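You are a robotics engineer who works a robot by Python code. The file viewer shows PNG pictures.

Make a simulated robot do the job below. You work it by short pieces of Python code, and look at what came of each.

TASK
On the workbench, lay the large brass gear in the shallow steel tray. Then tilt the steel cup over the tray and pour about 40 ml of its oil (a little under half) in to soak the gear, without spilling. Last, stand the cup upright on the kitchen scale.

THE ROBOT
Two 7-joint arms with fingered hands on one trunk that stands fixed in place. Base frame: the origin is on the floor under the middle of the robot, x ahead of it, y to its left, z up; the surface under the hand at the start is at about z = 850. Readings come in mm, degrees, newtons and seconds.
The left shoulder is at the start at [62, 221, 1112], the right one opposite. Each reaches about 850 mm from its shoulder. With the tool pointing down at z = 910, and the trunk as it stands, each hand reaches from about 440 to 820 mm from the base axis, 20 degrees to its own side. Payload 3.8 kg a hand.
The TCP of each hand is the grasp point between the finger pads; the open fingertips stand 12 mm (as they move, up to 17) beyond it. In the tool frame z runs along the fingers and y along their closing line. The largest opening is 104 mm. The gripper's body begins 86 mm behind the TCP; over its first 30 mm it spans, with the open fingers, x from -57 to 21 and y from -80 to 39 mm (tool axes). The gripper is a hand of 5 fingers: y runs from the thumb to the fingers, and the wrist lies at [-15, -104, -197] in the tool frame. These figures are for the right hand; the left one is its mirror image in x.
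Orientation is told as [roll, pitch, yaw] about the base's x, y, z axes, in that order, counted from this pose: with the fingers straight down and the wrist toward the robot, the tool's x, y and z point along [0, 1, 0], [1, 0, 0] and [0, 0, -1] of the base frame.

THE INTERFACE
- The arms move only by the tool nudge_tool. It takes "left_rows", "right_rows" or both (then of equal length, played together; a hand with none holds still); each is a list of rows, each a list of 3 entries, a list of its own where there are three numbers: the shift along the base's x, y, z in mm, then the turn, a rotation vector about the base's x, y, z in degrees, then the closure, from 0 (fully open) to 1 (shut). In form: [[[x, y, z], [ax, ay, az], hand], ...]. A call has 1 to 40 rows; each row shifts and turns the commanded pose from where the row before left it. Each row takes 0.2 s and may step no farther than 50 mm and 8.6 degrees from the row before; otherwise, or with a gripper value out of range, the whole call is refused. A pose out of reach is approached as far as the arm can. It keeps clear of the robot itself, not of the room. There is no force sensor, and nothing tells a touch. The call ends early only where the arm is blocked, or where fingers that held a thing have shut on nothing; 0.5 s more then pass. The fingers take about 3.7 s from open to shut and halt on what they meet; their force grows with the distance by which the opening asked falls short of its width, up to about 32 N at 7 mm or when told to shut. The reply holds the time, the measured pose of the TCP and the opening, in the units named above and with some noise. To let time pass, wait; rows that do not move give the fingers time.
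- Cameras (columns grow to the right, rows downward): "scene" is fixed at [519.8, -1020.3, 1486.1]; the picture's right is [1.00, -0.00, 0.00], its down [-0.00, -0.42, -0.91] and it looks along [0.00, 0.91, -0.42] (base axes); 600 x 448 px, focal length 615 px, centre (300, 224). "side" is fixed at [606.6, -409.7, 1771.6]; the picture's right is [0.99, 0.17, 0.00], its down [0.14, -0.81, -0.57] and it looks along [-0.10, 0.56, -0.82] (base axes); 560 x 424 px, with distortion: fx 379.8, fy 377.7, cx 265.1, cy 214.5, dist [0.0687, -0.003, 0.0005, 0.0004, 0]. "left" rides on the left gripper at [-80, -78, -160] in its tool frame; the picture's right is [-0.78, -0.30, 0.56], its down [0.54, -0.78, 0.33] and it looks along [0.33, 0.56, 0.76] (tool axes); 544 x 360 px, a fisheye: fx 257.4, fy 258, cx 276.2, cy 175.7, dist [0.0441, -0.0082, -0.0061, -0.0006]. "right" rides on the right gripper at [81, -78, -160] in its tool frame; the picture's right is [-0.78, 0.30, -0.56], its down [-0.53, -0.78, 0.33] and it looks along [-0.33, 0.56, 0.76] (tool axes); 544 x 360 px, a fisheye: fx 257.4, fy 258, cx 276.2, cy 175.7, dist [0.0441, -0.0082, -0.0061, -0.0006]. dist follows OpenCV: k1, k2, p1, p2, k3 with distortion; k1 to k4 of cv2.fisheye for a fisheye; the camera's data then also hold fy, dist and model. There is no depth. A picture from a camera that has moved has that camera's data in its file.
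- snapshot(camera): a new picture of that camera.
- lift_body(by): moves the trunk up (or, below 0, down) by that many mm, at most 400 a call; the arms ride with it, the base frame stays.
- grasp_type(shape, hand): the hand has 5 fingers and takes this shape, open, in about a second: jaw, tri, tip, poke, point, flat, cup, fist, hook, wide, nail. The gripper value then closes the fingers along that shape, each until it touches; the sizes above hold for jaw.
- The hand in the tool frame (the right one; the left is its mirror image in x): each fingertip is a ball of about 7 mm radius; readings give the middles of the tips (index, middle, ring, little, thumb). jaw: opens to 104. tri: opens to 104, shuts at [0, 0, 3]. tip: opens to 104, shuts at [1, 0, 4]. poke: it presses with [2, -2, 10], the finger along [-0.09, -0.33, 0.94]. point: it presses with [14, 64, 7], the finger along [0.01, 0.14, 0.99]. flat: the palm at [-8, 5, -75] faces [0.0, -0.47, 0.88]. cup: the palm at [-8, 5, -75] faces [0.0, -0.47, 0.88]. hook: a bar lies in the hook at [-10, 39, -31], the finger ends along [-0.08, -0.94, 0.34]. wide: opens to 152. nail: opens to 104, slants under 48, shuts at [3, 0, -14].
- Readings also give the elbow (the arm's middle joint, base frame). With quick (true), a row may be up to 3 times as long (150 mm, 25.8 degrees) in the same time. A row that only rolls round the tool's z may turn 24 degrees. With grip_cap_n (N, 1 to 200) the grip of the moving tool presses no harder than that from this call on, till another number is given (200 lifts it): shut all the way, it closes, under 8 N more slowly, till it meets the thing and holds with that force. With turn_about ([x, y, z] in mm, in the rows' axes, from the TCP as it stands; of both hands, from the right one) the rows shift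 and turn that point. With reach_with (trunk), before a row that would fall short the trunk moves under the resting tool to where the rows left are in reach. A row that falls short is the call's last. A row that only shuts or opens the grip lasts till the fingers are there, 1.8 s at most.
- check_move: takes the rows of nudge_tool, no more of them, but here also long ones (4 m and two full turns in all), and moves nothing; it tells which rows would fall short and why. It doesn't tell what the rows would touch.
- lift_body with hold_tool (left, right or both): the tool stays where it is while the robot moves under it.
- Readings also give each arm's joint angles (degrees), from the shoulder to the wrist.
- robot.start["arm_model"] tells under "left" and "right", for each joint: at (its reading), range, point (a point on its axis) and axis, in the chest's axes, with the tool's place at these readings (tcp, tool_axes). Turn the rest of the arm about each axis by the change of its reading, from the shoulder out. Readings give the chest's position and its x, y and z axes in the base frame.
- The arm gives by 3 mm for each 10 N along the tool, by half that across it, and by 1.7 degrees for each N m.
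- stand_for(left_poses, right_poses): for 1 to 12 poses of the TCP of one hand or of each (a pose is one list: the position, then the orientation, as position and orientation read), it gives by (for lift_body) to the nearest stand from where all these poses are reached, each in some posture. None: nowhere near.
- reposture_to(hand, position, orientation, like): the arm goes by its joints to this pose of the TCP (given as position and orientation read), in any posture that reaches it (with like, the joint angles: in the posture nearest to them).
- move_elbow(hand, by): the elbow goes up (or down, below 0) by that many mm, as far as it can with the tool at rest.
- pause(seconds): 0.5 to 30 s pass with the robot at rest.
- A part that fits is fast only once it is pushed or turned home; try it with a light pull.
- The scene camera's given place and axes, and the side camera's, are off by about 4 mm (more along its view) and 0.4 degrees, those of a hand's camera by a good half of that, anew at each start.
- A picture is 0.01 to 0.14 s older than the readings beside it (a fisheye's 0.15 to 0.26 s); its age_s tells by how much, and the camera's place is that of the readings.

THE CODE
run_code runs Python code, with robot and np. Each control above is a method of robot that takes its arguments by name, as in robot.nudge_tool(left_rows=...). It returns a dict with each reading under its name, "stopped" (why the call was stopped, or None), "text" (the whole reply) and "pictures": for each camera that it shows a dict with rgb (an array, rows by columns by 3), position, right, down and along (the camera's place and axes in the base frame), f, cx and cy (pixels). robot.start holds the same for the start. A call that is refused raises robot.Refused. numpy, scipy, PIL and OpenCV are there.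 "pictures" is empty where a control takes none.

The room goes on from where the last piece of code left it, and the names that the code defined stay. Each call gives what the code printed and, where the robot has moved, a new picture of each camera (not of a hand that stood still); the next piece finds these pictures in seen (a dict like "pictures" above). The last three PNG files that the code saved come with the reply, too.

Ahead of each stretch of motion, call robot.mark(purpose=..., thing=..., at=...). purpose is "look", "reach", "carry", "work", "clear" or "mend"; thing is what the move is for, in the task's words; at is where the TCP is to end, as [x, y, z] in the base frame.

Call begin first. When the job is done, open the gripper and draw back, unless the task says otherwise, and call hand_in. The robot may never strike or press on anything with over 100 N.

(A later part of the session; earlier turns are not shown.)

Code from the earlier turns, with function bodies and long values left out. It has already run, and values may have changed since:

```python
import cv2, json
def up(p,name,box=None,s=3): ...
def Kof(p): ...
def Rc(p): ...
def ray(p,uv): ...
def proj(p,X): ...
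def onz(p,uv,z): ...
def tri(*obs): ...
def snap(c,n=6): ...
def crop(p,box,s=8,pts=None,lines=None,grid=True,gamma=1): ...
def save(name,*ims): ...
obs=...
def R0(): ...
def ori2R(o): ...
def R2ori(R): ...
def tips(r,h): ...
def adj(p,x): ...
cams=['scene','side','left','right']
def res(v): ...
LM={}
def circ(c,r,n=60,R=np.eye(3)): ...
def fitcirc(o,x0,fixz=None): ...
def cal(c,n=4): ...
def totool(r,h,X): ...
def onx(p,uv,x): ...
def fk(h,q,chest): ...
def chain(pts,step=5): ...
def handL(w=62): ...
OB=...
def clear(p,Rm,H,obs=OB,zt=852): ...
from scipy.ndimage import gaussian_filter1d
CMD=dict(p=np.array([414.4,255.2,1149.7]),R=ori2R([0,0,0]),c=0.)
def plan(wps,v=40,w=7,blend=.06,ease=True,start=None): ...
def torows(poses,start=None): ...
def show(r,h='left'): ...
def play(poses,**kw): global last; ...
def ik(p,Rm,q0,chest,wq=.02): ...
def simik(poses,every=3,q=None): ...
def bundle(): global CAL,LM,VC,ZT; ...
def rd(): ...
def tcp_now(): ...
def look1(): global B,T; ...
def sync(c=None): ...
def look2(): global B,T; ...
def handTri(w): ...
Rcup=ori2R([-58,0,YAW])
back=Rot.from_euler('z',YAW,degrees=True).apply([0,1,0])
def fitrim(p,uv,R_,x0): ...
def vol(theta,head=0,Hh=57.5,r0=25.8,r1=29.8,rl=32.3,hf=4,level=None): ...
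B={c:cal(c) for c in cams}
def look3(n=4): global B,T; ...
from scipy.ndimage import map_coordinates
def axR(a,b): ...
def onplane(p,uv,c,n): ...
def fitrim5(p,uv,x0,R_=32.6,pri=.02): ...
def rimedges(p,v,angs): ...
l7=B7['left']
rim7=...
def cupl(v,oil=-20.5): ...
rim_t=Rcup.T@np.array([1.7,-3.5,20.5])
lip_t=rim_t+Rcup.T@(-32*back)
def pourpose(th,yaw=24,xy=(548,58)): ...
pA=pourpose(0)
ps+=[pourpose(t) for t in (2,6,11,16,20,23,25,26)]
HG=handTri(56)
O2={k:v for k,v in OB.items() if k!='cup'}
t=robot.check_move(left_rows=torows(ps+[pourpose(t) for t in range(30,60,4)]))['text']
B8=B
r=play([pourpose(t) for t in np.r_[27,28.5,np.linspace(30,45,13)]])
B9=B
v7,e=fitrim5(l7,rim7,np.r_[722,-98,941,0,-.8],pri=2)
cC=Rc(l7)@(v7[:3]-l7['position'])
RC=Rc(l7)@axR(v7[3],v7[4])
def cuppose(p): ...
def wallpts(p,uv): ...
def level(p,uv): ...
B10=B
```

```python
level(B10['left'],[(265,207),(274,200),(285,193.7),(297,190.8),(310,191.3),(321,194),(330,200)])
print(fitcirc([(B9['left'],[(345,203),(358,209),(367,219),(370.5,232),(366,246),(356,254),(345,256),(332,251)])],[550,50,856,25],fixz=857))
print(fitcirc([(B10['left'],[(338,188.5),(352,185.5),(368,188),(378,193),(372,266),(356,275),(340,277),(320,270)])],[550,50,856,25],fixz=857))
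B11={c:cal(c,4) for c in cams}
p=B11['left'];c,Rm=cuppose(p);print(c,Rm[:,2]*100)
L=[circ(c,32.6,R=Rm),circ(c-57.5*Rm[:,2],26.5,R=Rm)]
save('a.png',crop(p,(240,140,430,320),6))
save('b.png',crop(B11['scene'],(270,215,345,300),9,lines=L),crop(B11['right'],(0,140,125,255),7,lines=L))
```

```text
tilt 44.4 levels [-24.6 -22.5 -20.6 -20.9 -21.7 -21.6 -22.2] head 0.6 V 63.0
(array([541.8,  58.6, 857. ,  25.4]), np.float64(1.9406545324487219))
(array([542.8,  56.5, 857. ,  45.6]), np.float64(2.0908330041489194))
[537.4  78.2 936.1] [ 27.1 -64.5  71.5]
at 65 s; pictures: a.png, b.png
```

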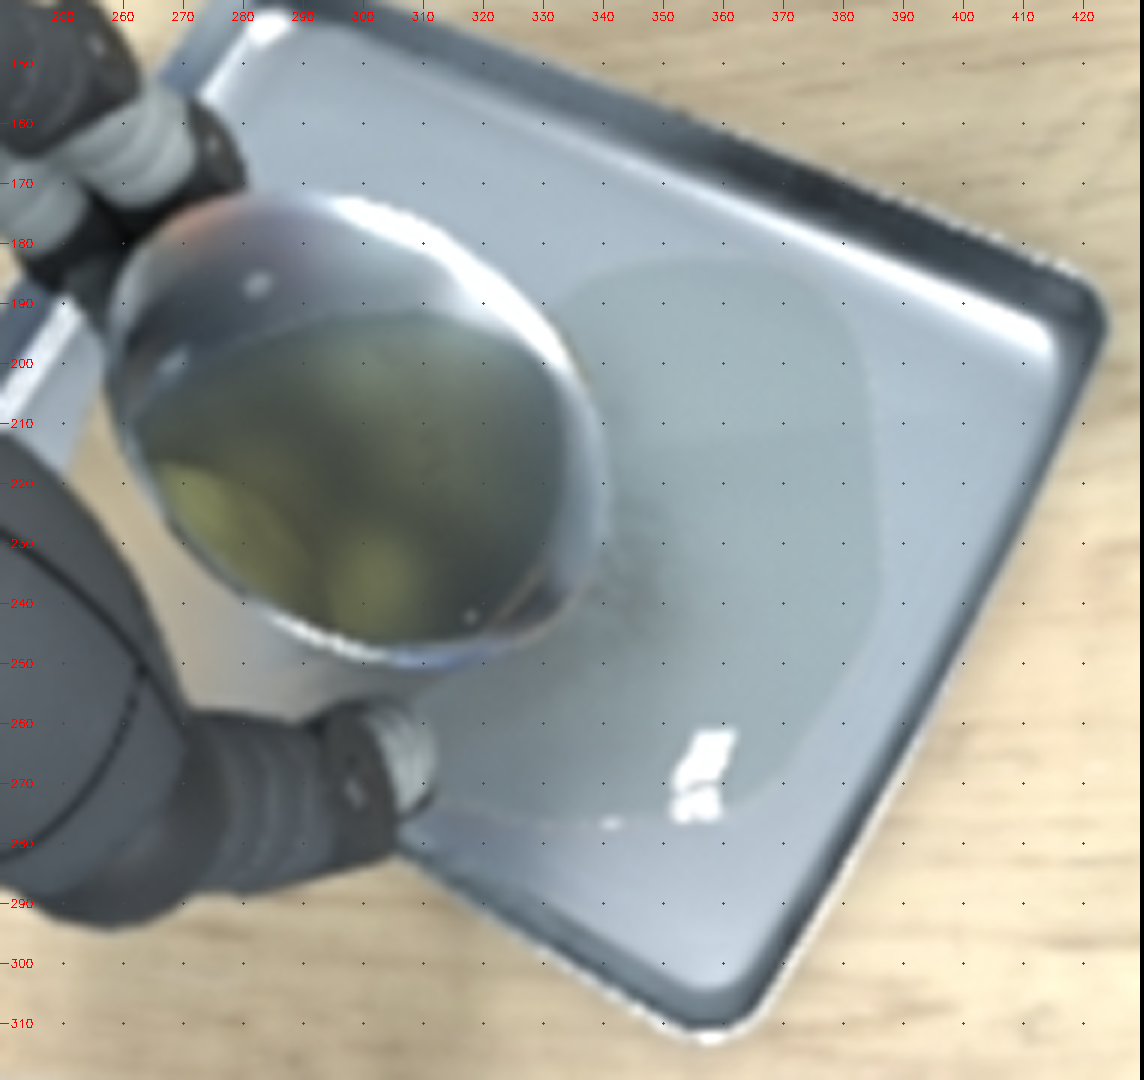

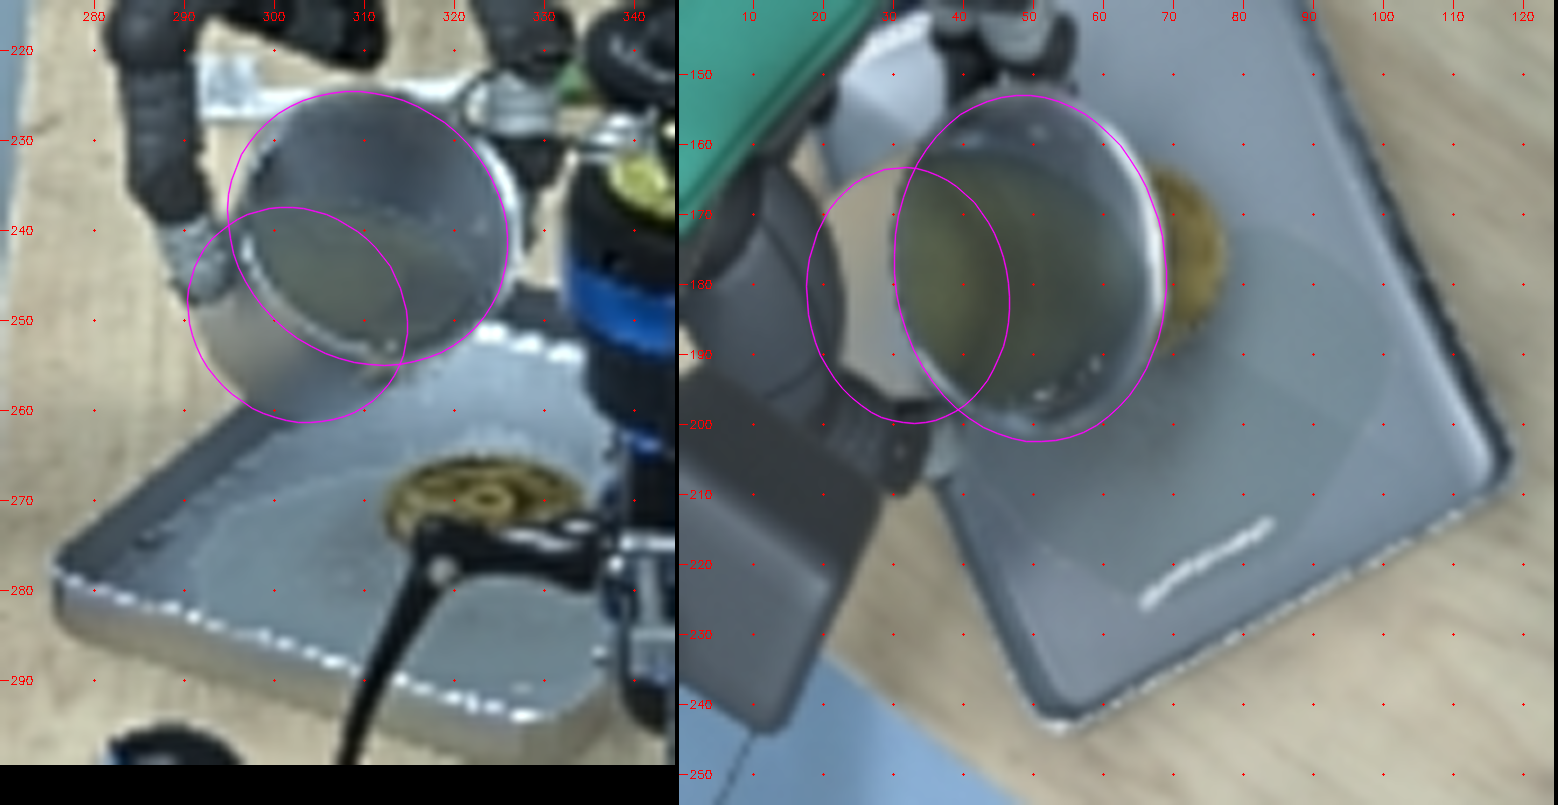

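```python
level(B11['left'],[(265,207.3),(274,200.7),(285,195),(297,192),(310,191.7),(321,194.3),(330,201)])
r=play([pourpose(t) for t in np.r_[45.7,47,48.5,50,51.5,52.8,53.5]])
last=robot.pause(seconds=7);show(last)
B12={c:cal(c,4) for c in cams}
p=B12['left']
save('a.png',crop(p,(240,130,430,320),6))
save('b.png',crop(B12['scene'],(270,215,375,305),8),crop(B12['right'],(0,110,125,255),6))
```

```text
tilt 44.4 levels [-25.1 -23.5 -22.2 -22.1 -22.  -21.8 -22.4] head 0.0 V 61.2
t 69.2 stopped None
  position [531.7, 93.4, 922.3]
  orientation [-4.3, -0.1, 23.8]
  width 53.4
  fingertips [[-9.0, 35.2, 4.2], [7.8, 33.2, 2.7], [24.8, -4.4, -65.6], [37.0, -4.7, -70.8], [0.3, -35.5, 2.8]]
  joint angles [75.5, 34.4, -62.3, 113.6, 36.7, -105.2, 85.0]
  elbow [299.6, 365.3, 1018.5]
  chest [22.0, -0.2, 1119.6] right [563.7, -140.8, 1138.5]
["left joints allow a turn about the tool's z of: [240.0, -110.0]"]
  err [-1.   0.8 -0.2]
t 76.2 stopped None
  position [531.7, 93.3, 922.3]
  orientation [-4.3, -0.1, 23.8]
  width 53.6
  fingertips [[-9.0, 35.2, 4.2], [8.0, 34.0, 3.3], [24.8, -4.4, -65.6], [37.0, -4.7, -70.8], [0.3, -35.5, 2.8]]
  joint angles [75.5, 34.4, -62.3, 113.6, 36.7, -105.2, 85.0]
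  elbow [299.6, 365.3, 1018.5]
  chest [22.1, -0.3, 1119.6] right [563.7, -140.8, 1138.5]
at 76 s; pictures: scene, left, side, a.png, b.png
```

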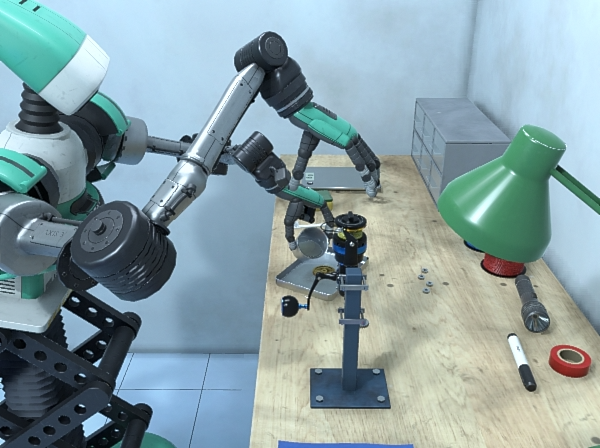

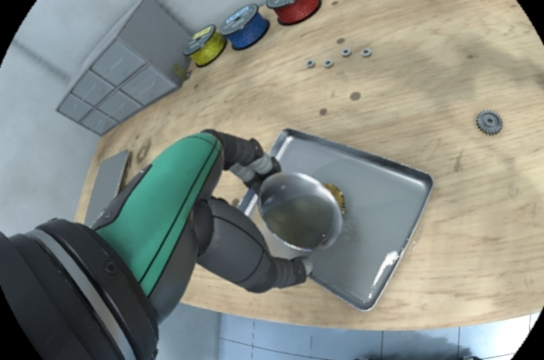

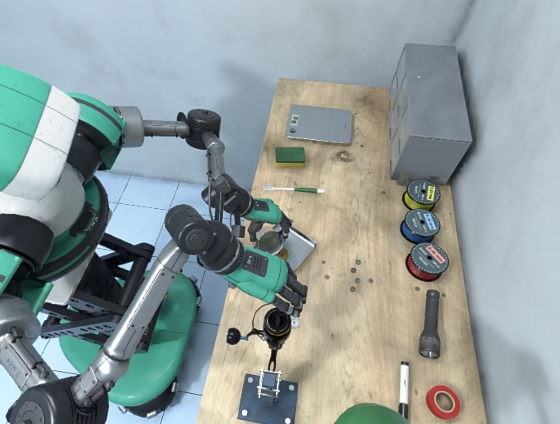

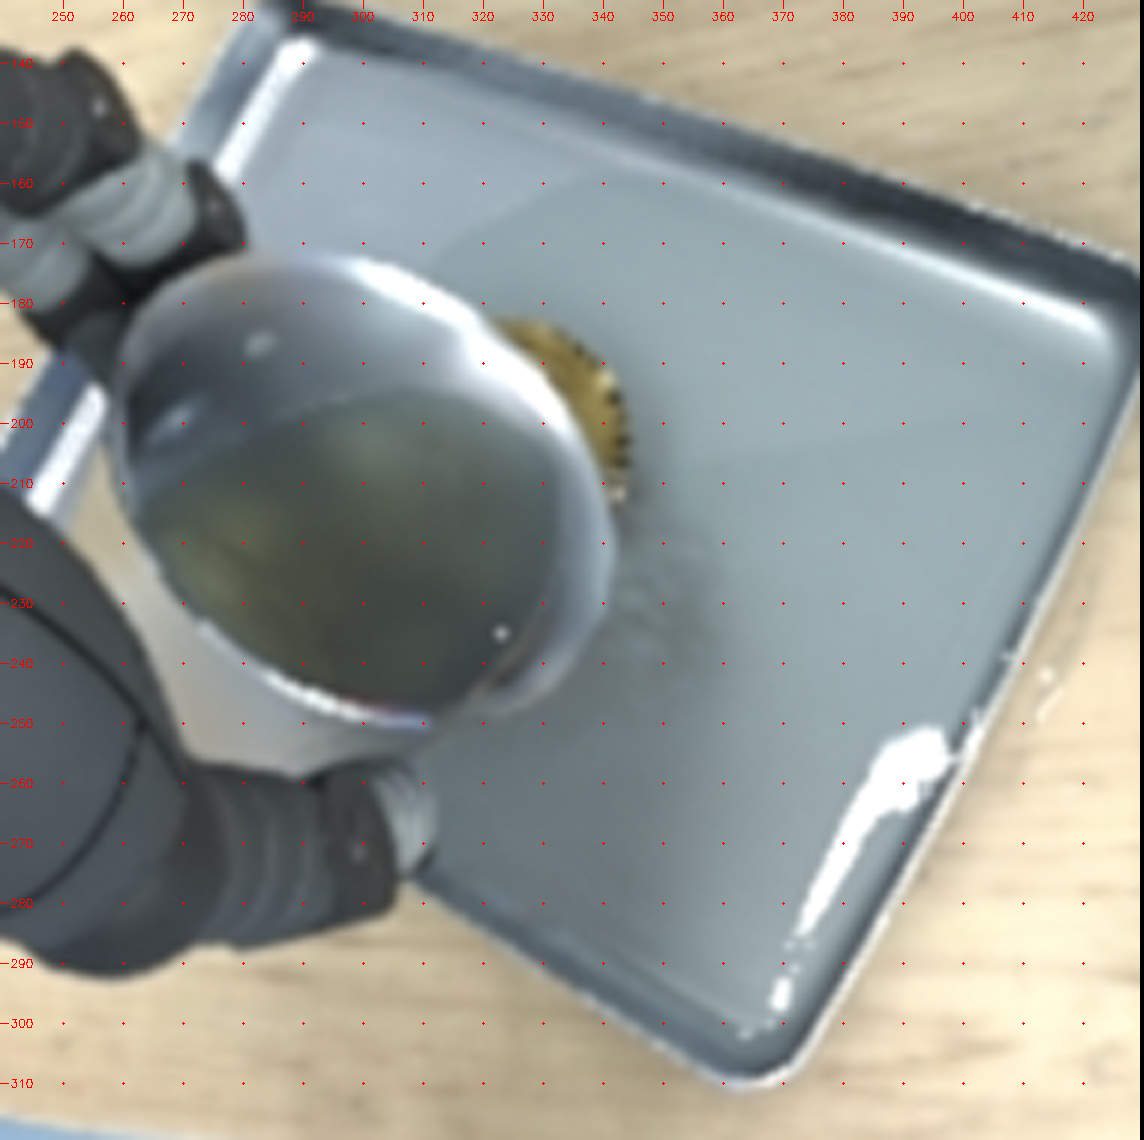

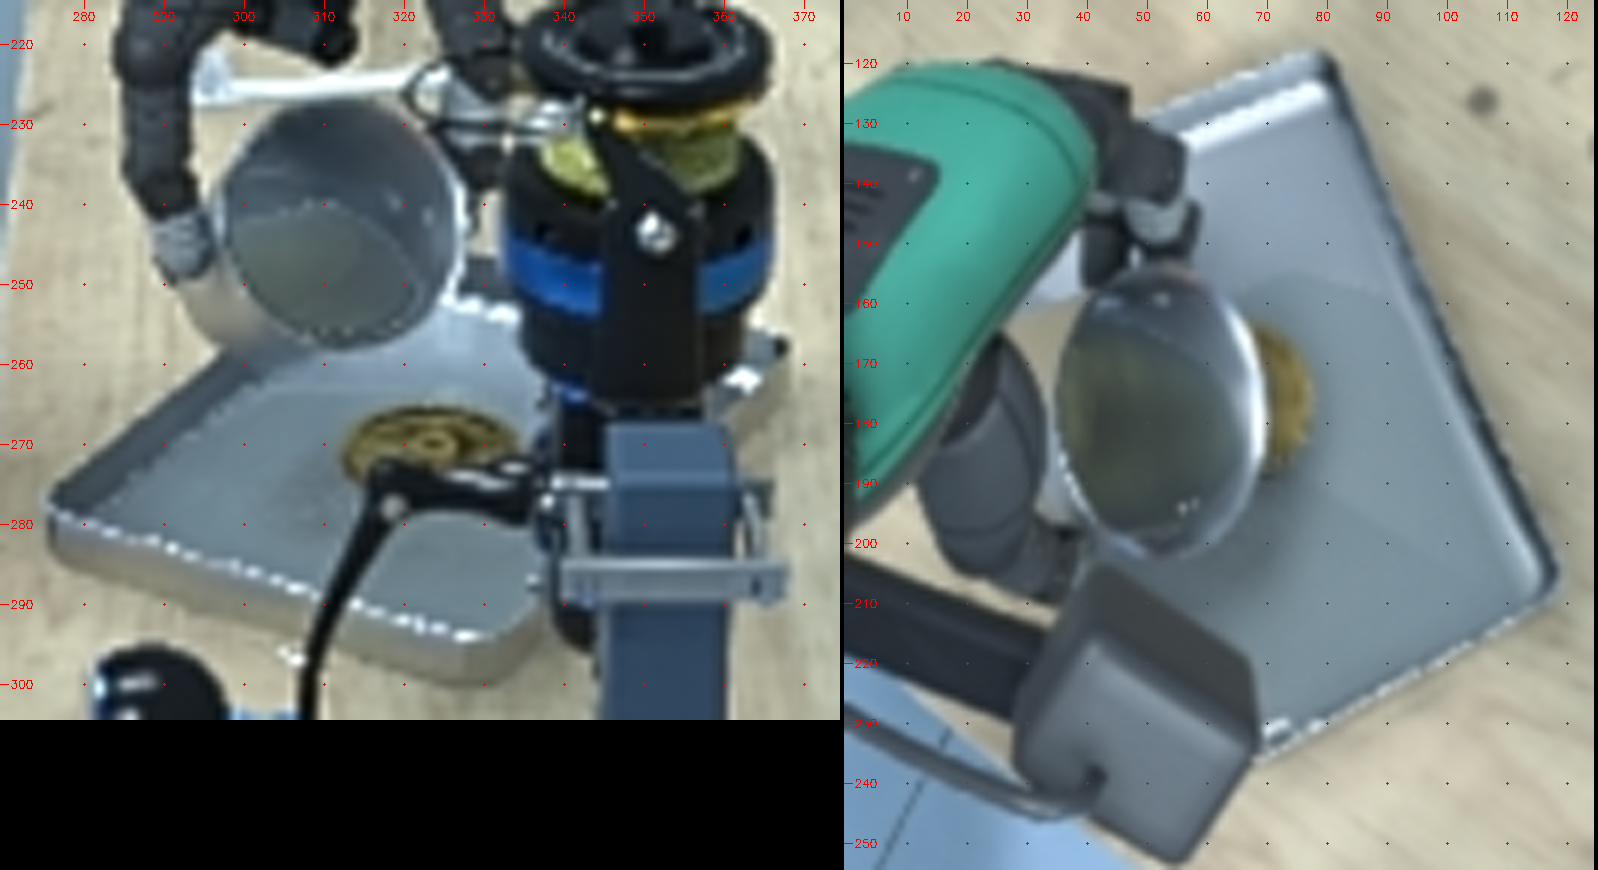

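```python
B13={c:cal(c,8) for c in cams}
p=B13['left']
print(onz(p,[(414,242),(413,249),(420,236),(423,222)],852))
print(onz(p,[(310,175),(325,165),(338,158)],854),onz(B13['right'],[(66,158),(77,155.5),(90,159)],854),onz(B13['scene'],[(305,264),(320,263)],854))
def ortho(p,z=852,x0=430,x1=700,y0=-70,y1=220,s=3):
    xs,ys=np.meshgrid(np.arange(x0,x1,1/s),np.arange(y1,y0,-1/s));uv=proj(p,np.c_[xs.ravel(),ys.ravel(),np.full(xs.size,z)]).astype(np.float32)
    return cv2.remap(p['rgb'],uv[:,0].reshape(xs.shape),uv[:,1].reshape(xs.shape),cv2.INTER_CUBIC)
save('a.png',ortho(B11['left']),ortho(p))
save('b.png',crop(B11['scene'],(270,255,345,310),10),crop(B13['scene'],(270,255,345,310),10))
save('c.png',crop(p,(370,190,450,300),9,gamma=1.6))
```

```text
[[524.2   3.  852. ]
 [518.2   4.3 852. ]
 [528.9  -2.7 852. ]
 [541.1  -6.6 852. ]]
[[603.2 103.6 854. ]
 [612.   86.1 854. ]
 [617.6  71.2 854. ]] [[592.3 108.8 854. ]
 [607.3  95.3 854. ]
 [615.7  72.2 854. ]] [[527.1 126.6 854. ]
 [559.3 131.2 854. ]]
at 76 s; pictures: a.png, b.png, c.png
```

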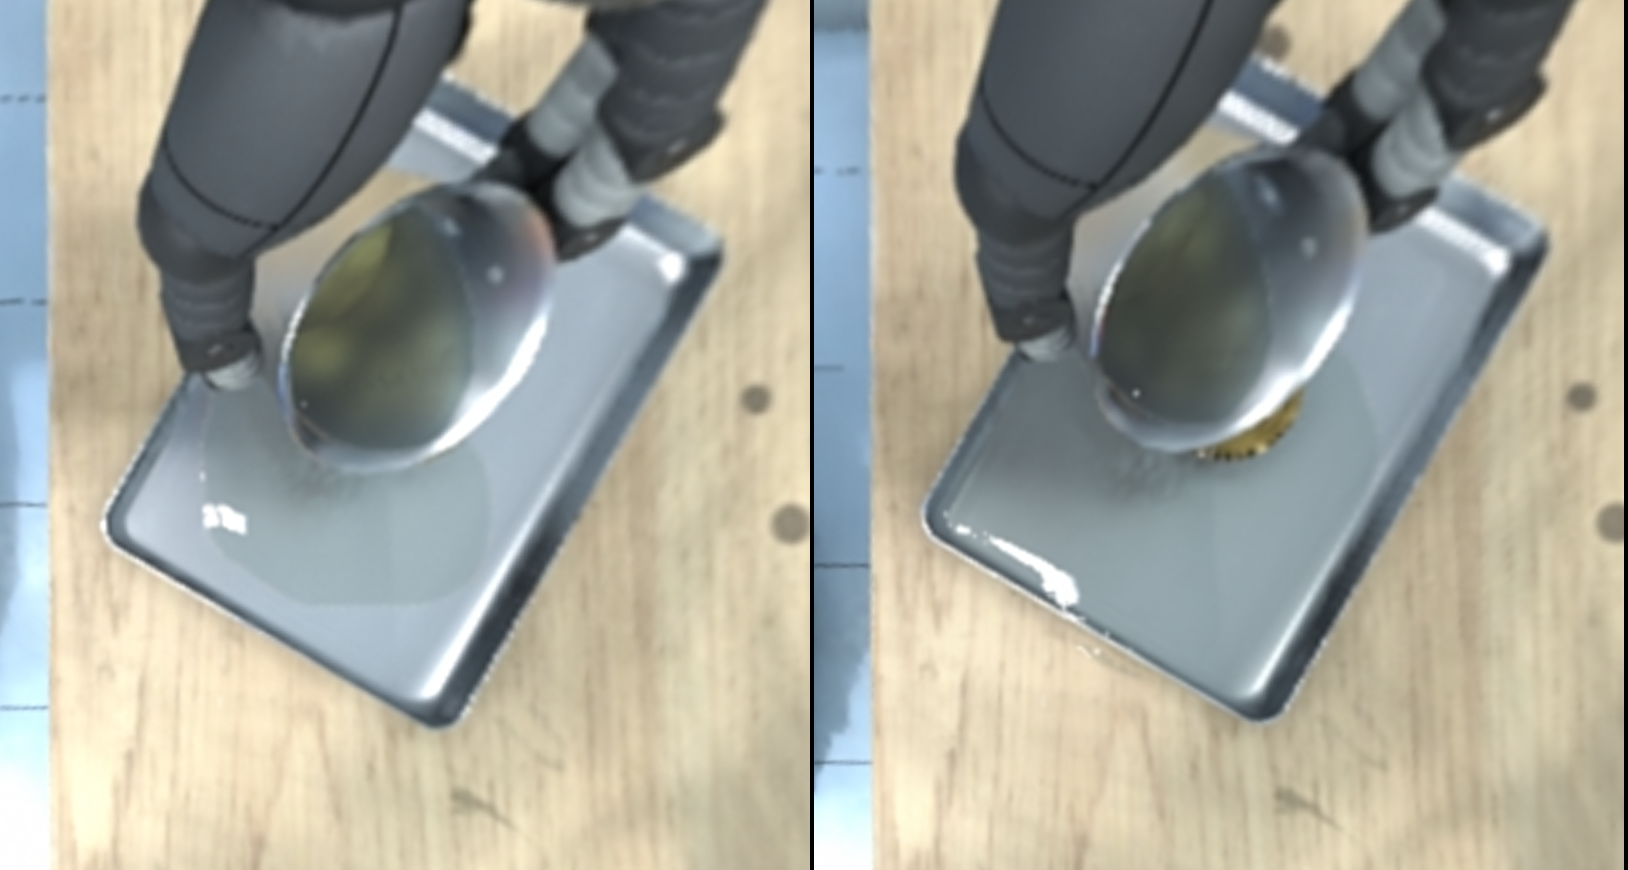

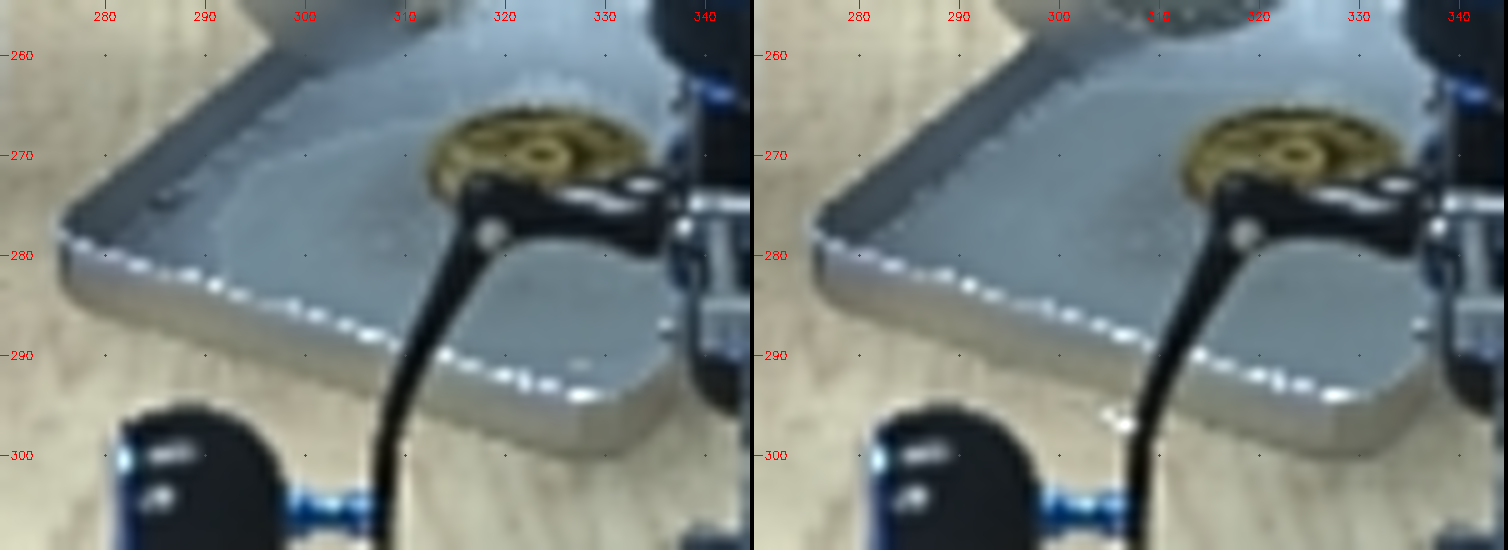

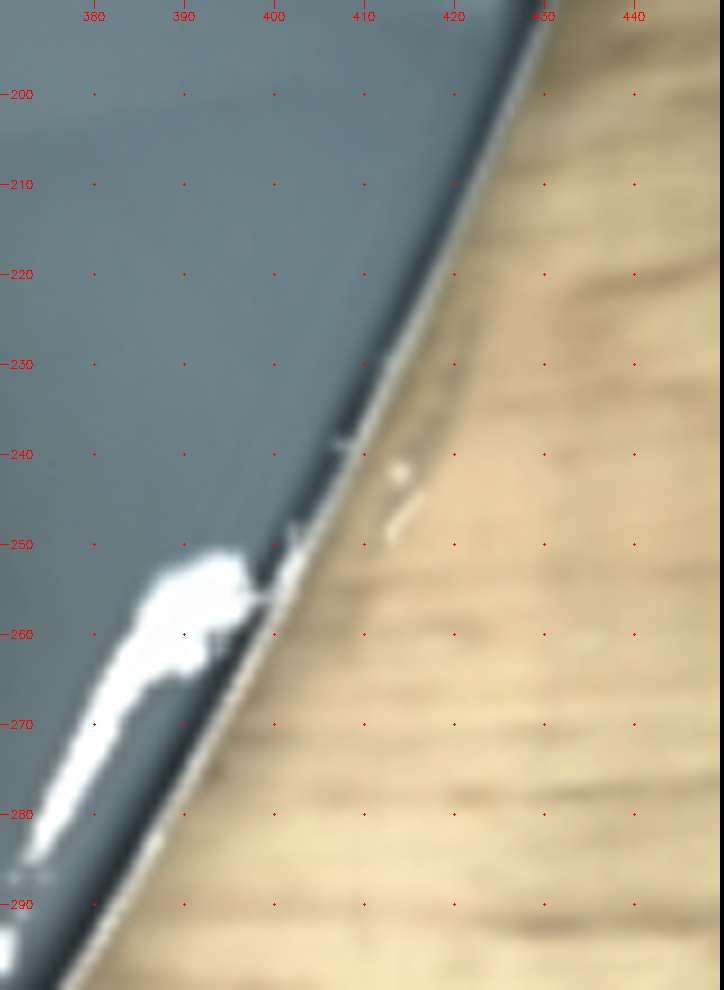

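```python
robot.mark(purpose='work',thing='steel cup',at=[float(x) for x in pourpose(0)[0]])
r=play([pourpose(t) for t in (52,48,42,35,28,21,14,8,3.5,1,0)])
last=robot.pause(seconds=1.5)
look3(6);B14=B
save('c.png',crop(l7,(245,160,350,260),7,gamma=.8),crop(B['left'],(245,160,350,260),7,gamma=.8))
```

```text
t 78.6 stopped None
  position [532.2, 90.8, 922.0]
  orientation [-57.7, -0.1, 23.7]
  width 53.6
  fingertips [[-9.0, 35.2, 4.2], [7.9, 33.3, 4.4], [24.8, -4.4, -65.6], [37.0, -4.7, -70.8], [0.3, -35.5, 2.8]]
  joint angles [40.8, 60.6, -44.9, 129.4, 22.0, -45.0, 116.0]
  elbow [161.8, 468.7, 984.4]
  chest [22.2, -0.2, 1119.1] right [563.7, -140.8, 1138.6]
["left joints allow a turn about the tool's z of: [360.0, -110.0]"]
  err [-1.3 -0.   0.5]
at 80 s; pictures: scene, left, side, a.png, b.png, c.png
```

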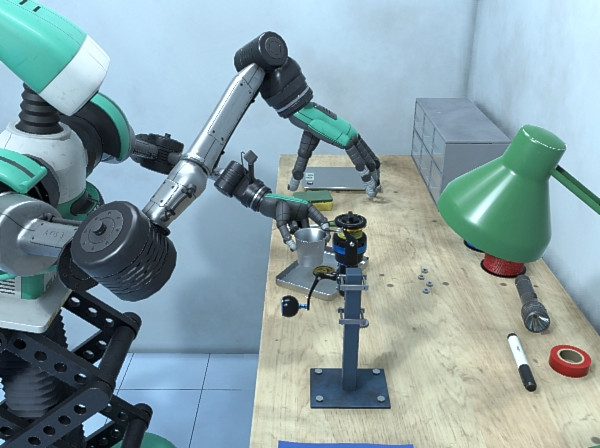

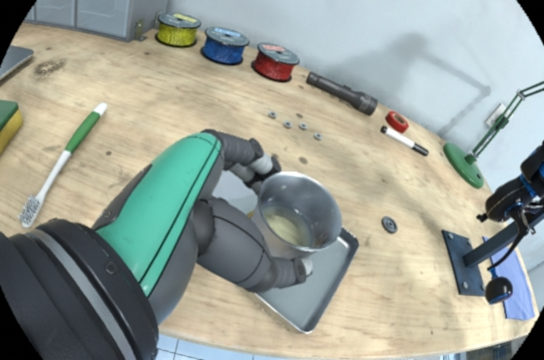

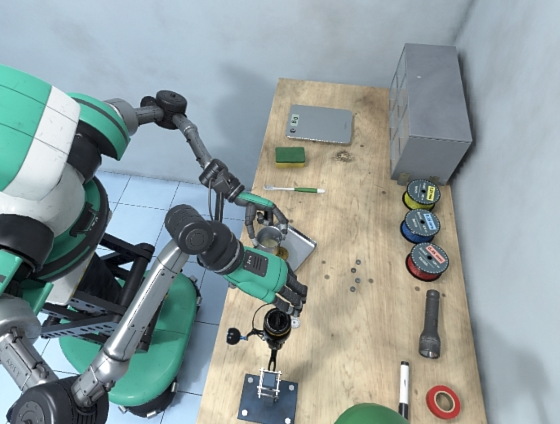

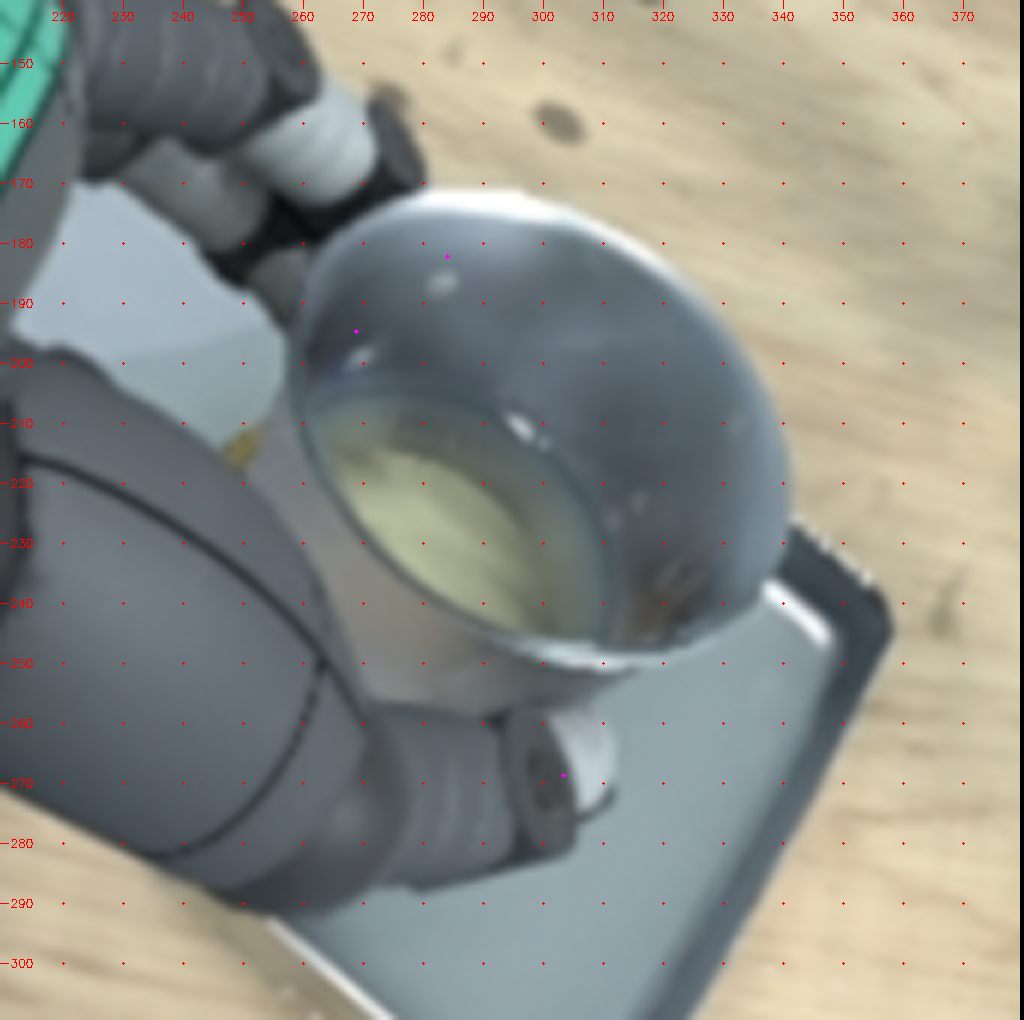

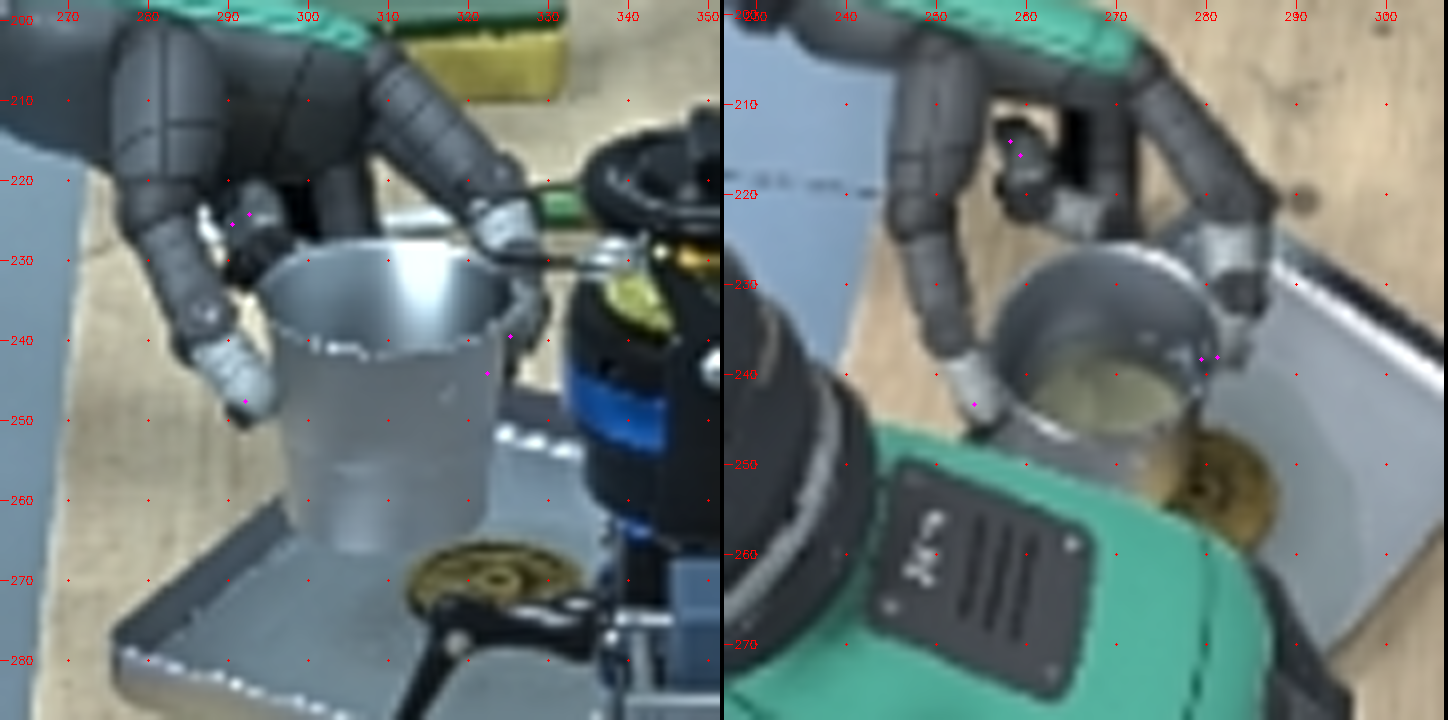

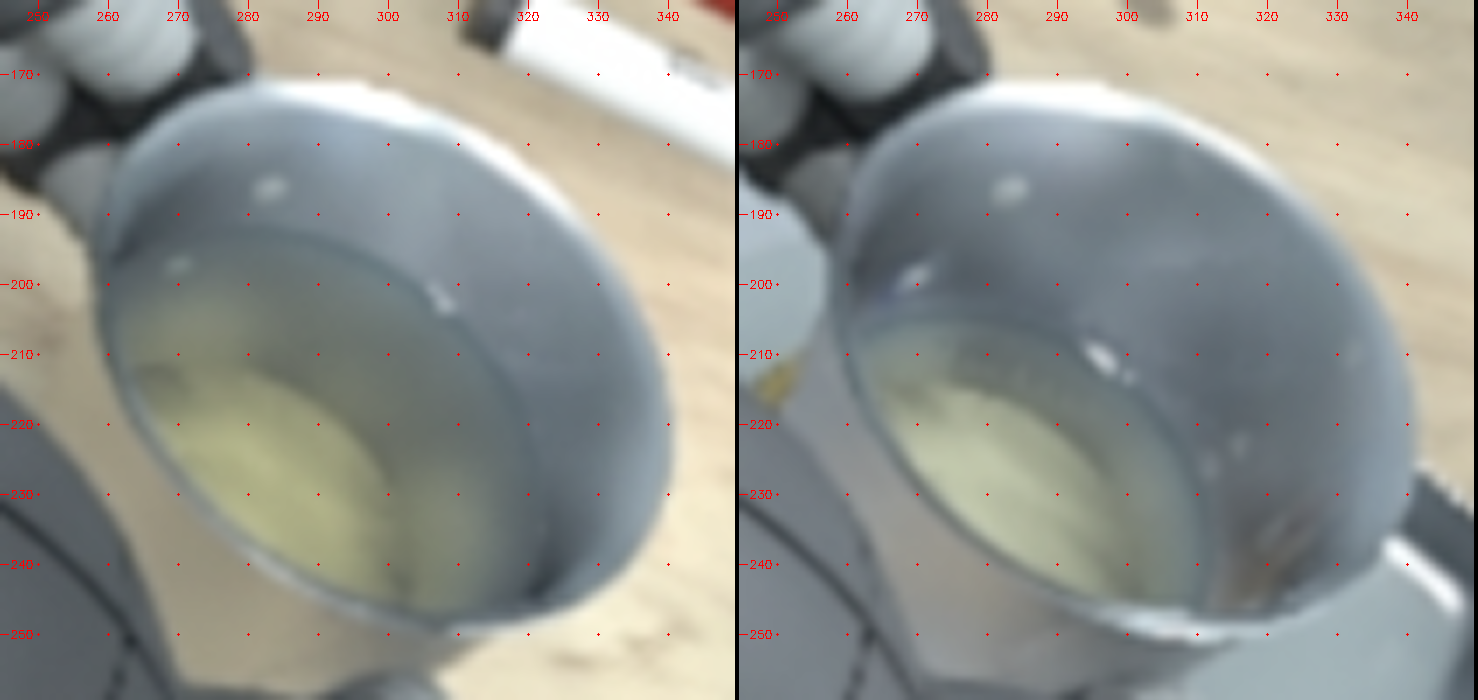

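```python
def darkline(p,zr):
    c,Rm=cuppose(p);im=p['rgb'].astype(float);f=im[...,0]
    zs=np.arange(zr[0],zr[1],.1);prof=[]
    for z in zs:
        a=np.radians(np.r_[np.linspace(-70,-25,15),np.linspace(0,45,15)]);rr=29.8+.07*z
        uv=proj(p,c+np.c_[rr*np.cos(a),rr*np.sin(a),np.full(len(a),z)]@Rm.T);prof.append(map_coordinates(f,uv.T[::-1],order=1).mean())
    d2=gaussian_filter1d(np.array(prof),10,order=2,mode='nearest');return zs[np.argmax(d2)]
z0=darkline(l7,(-28,-14));z1=darkline(B14['left'],(-47,-30));print(z0,z1,vol(0,level=z0),vol(0,level=z1),vol(0,level=z0)-vol(0,level=z1))
level(B14['left'],[(266,204.5),(275,203.3),(285,205.3),(302,216),(308,225),(311,236)])
print('scale',onz(VC['side'],[(291,103.5),(352.5,109.8),(349.5,142.5),(285,135.3)],LM['disp'][2]),LM['disp'],LM['btn'])
save('a.png',crop(B14['scene'],(290,155,395,215),10),crop(B14['side'],(275,95,365,155),8))
save('b.png',crop(B8['left'],(0,100,110,240),6),crop(B11['left'],(40,130,130,240),7))
```

```text
-22.499999999999922 -38.299999999999876 79.98149868689768 42.0651269620532 37.91637172484448
tilt 0.8 levels [-36.6 -36.6 -36.8 -36.6 -37.1 -37.9] head -36.3 V 45.6
scale [[520.2 697.3 872.2]
 [738.3 698.1 872.2]
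 [735.1 534.  872.2]
 [520.9 533.3 872.2]] [541.7 613.9 872.2] [541.5 562.1 872.7]
at 80 s; pictures: a.png, b.png
```

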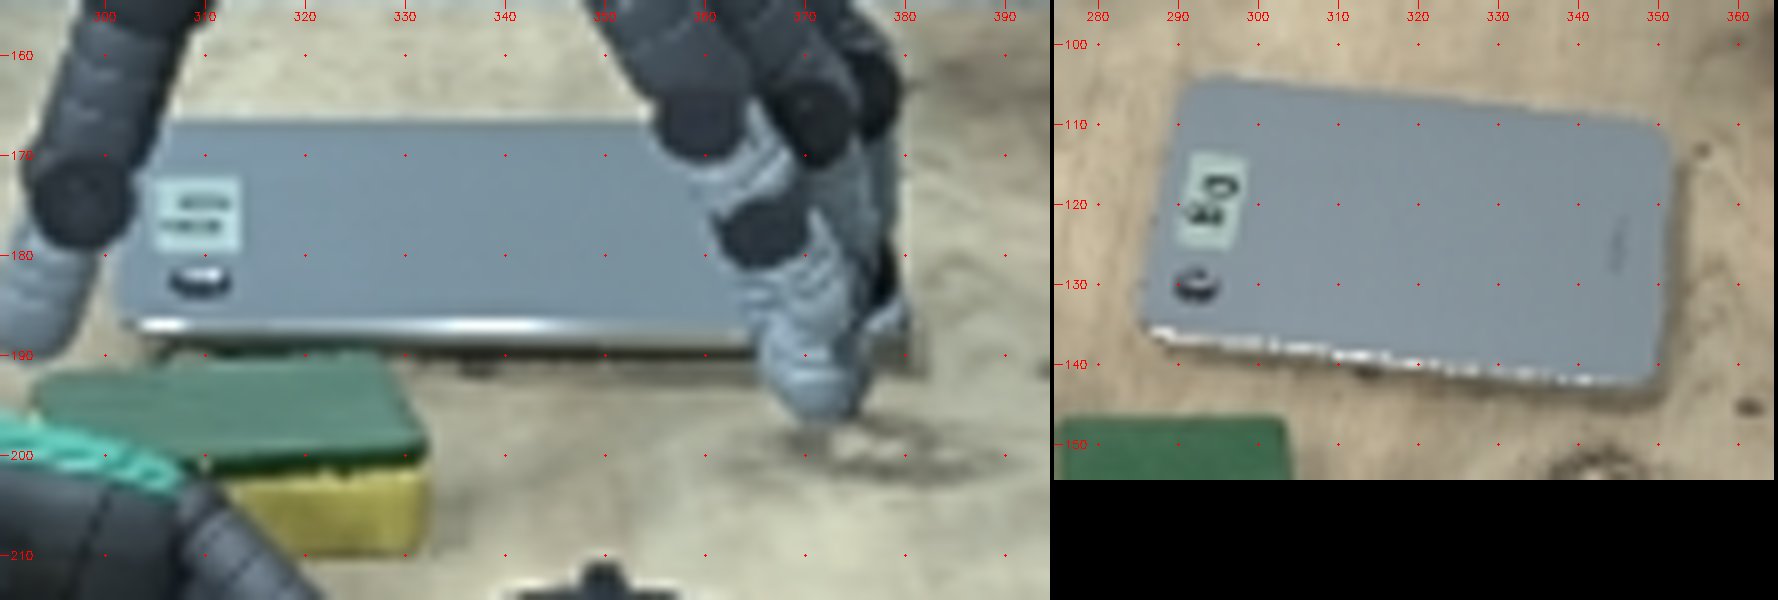

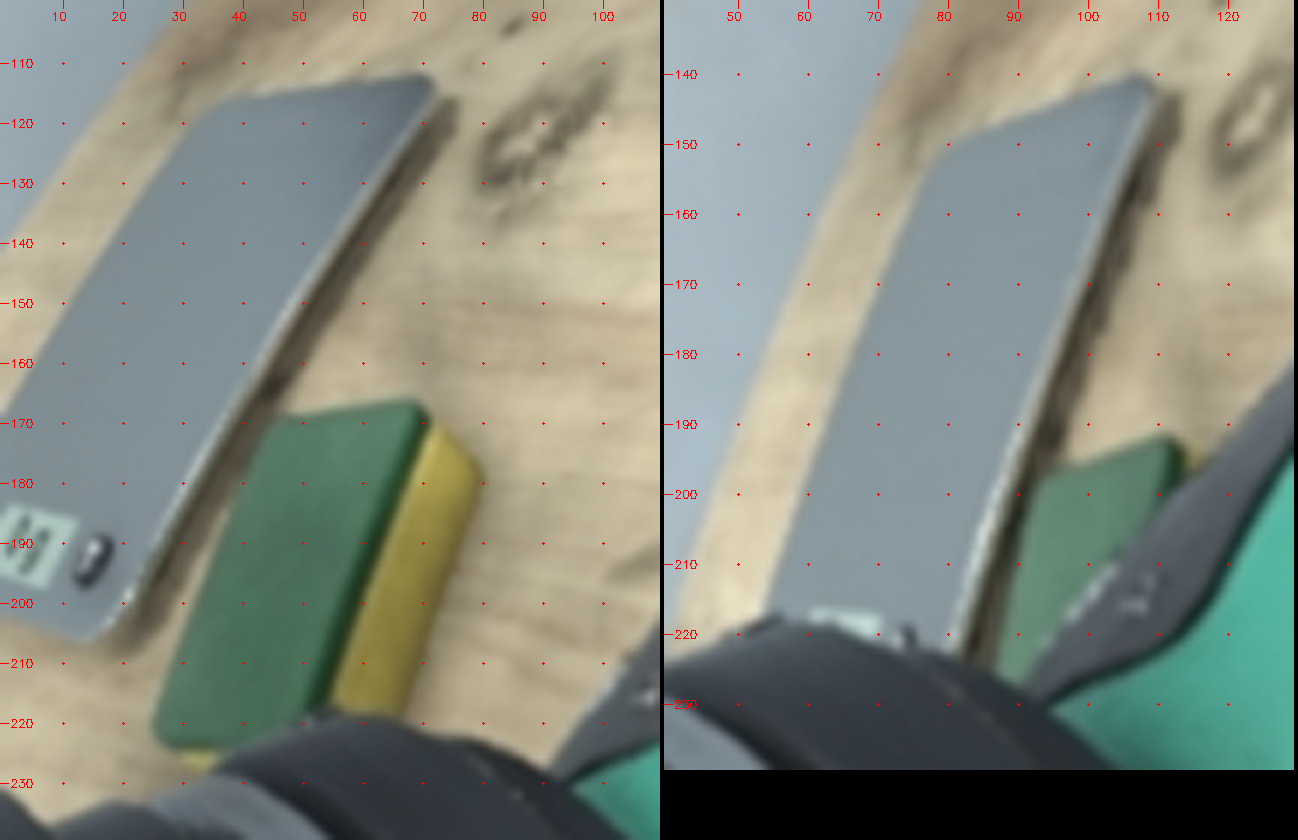

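```python
print(tri((VC['scene'],obs['btn']['scene']),(VC['side'],obs['btn']['side']),(B8['left'],(14.8,192.7))))
O2['sponge']=chain([(515,460,862,28),(580,470,862,28)]);O2['btn']=np.array([[541.5,562,870,8.]])
Rs_=ori2R([-58.3,0,70]);pS=np.array([632,615,921.])
ps=plan([([548,150,950],[-58.3,0,30],1.),([628,595,955],[-58.3,0,68],1.),(pS,Rs_,1.)],v=30,blend=.05)
print(len(ps),min(clear(p,Rm,HG,O2,zt=851)[0] for p,Rm,c in ps),clear(pS-[0,0,11],Rs_,HG,O2,zt=872.5)[:3])
t=robot.check_move(left_rows=torows(ps))['text'];print(t)
if t.startswith('every'):
    robot.mark(purpose='carry',thing='steel cup',at=[632,615,910])
    r=play(ps);look3()
```

```text
(array([541.3, 564.7, 869.6]), [array([-0.1,  0.7]), array([-0. ,  0.1]), array([-1. , -0.8])])
21 (39.7, 'little', 'tray') [(21.3, 'little', 'table'), (21.3, 'mid', 'table'), (28.2, 'ring', 'table')]
every row is in reach
left fingertips at the last pose, as now bent (base frame): [[651.0, 645.0, 927.0], [642.0, 646.0, 912.0], [565.0, 635.0, 934.0], [555.0, 638.0, 927.0], [622.0, 581.0, 919.0]]
t 85.0 stopped None
  position [631.9, 615.4, 920.0]
  orientation [-58.1, 0.0, 70.2]
  width 53.3
  fingertips [[-8.7, 35.8, 3.7], [8.8, 34.1, 4.4], [24.8, -4.4, -65.6], [37.0, -4.7, -70.8], [0.3, -35.5, 2.8]]
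  joint angles [35.6, 79.7, -31.9, 77.0, 45.1, -21.6, 110.8]
  elbow [111.1, 504.9, 1060.1]
  chest [21.8, 0.2, 1120.0] right [563.7, -140.7, 1138.4]
["left joints allow a turn about the tool's z of: [80.0, -90.0]"]
  err [-0.1  0.4 -1. ]
at 85 s; pictures: scene, left, side, a.png, b.png
```

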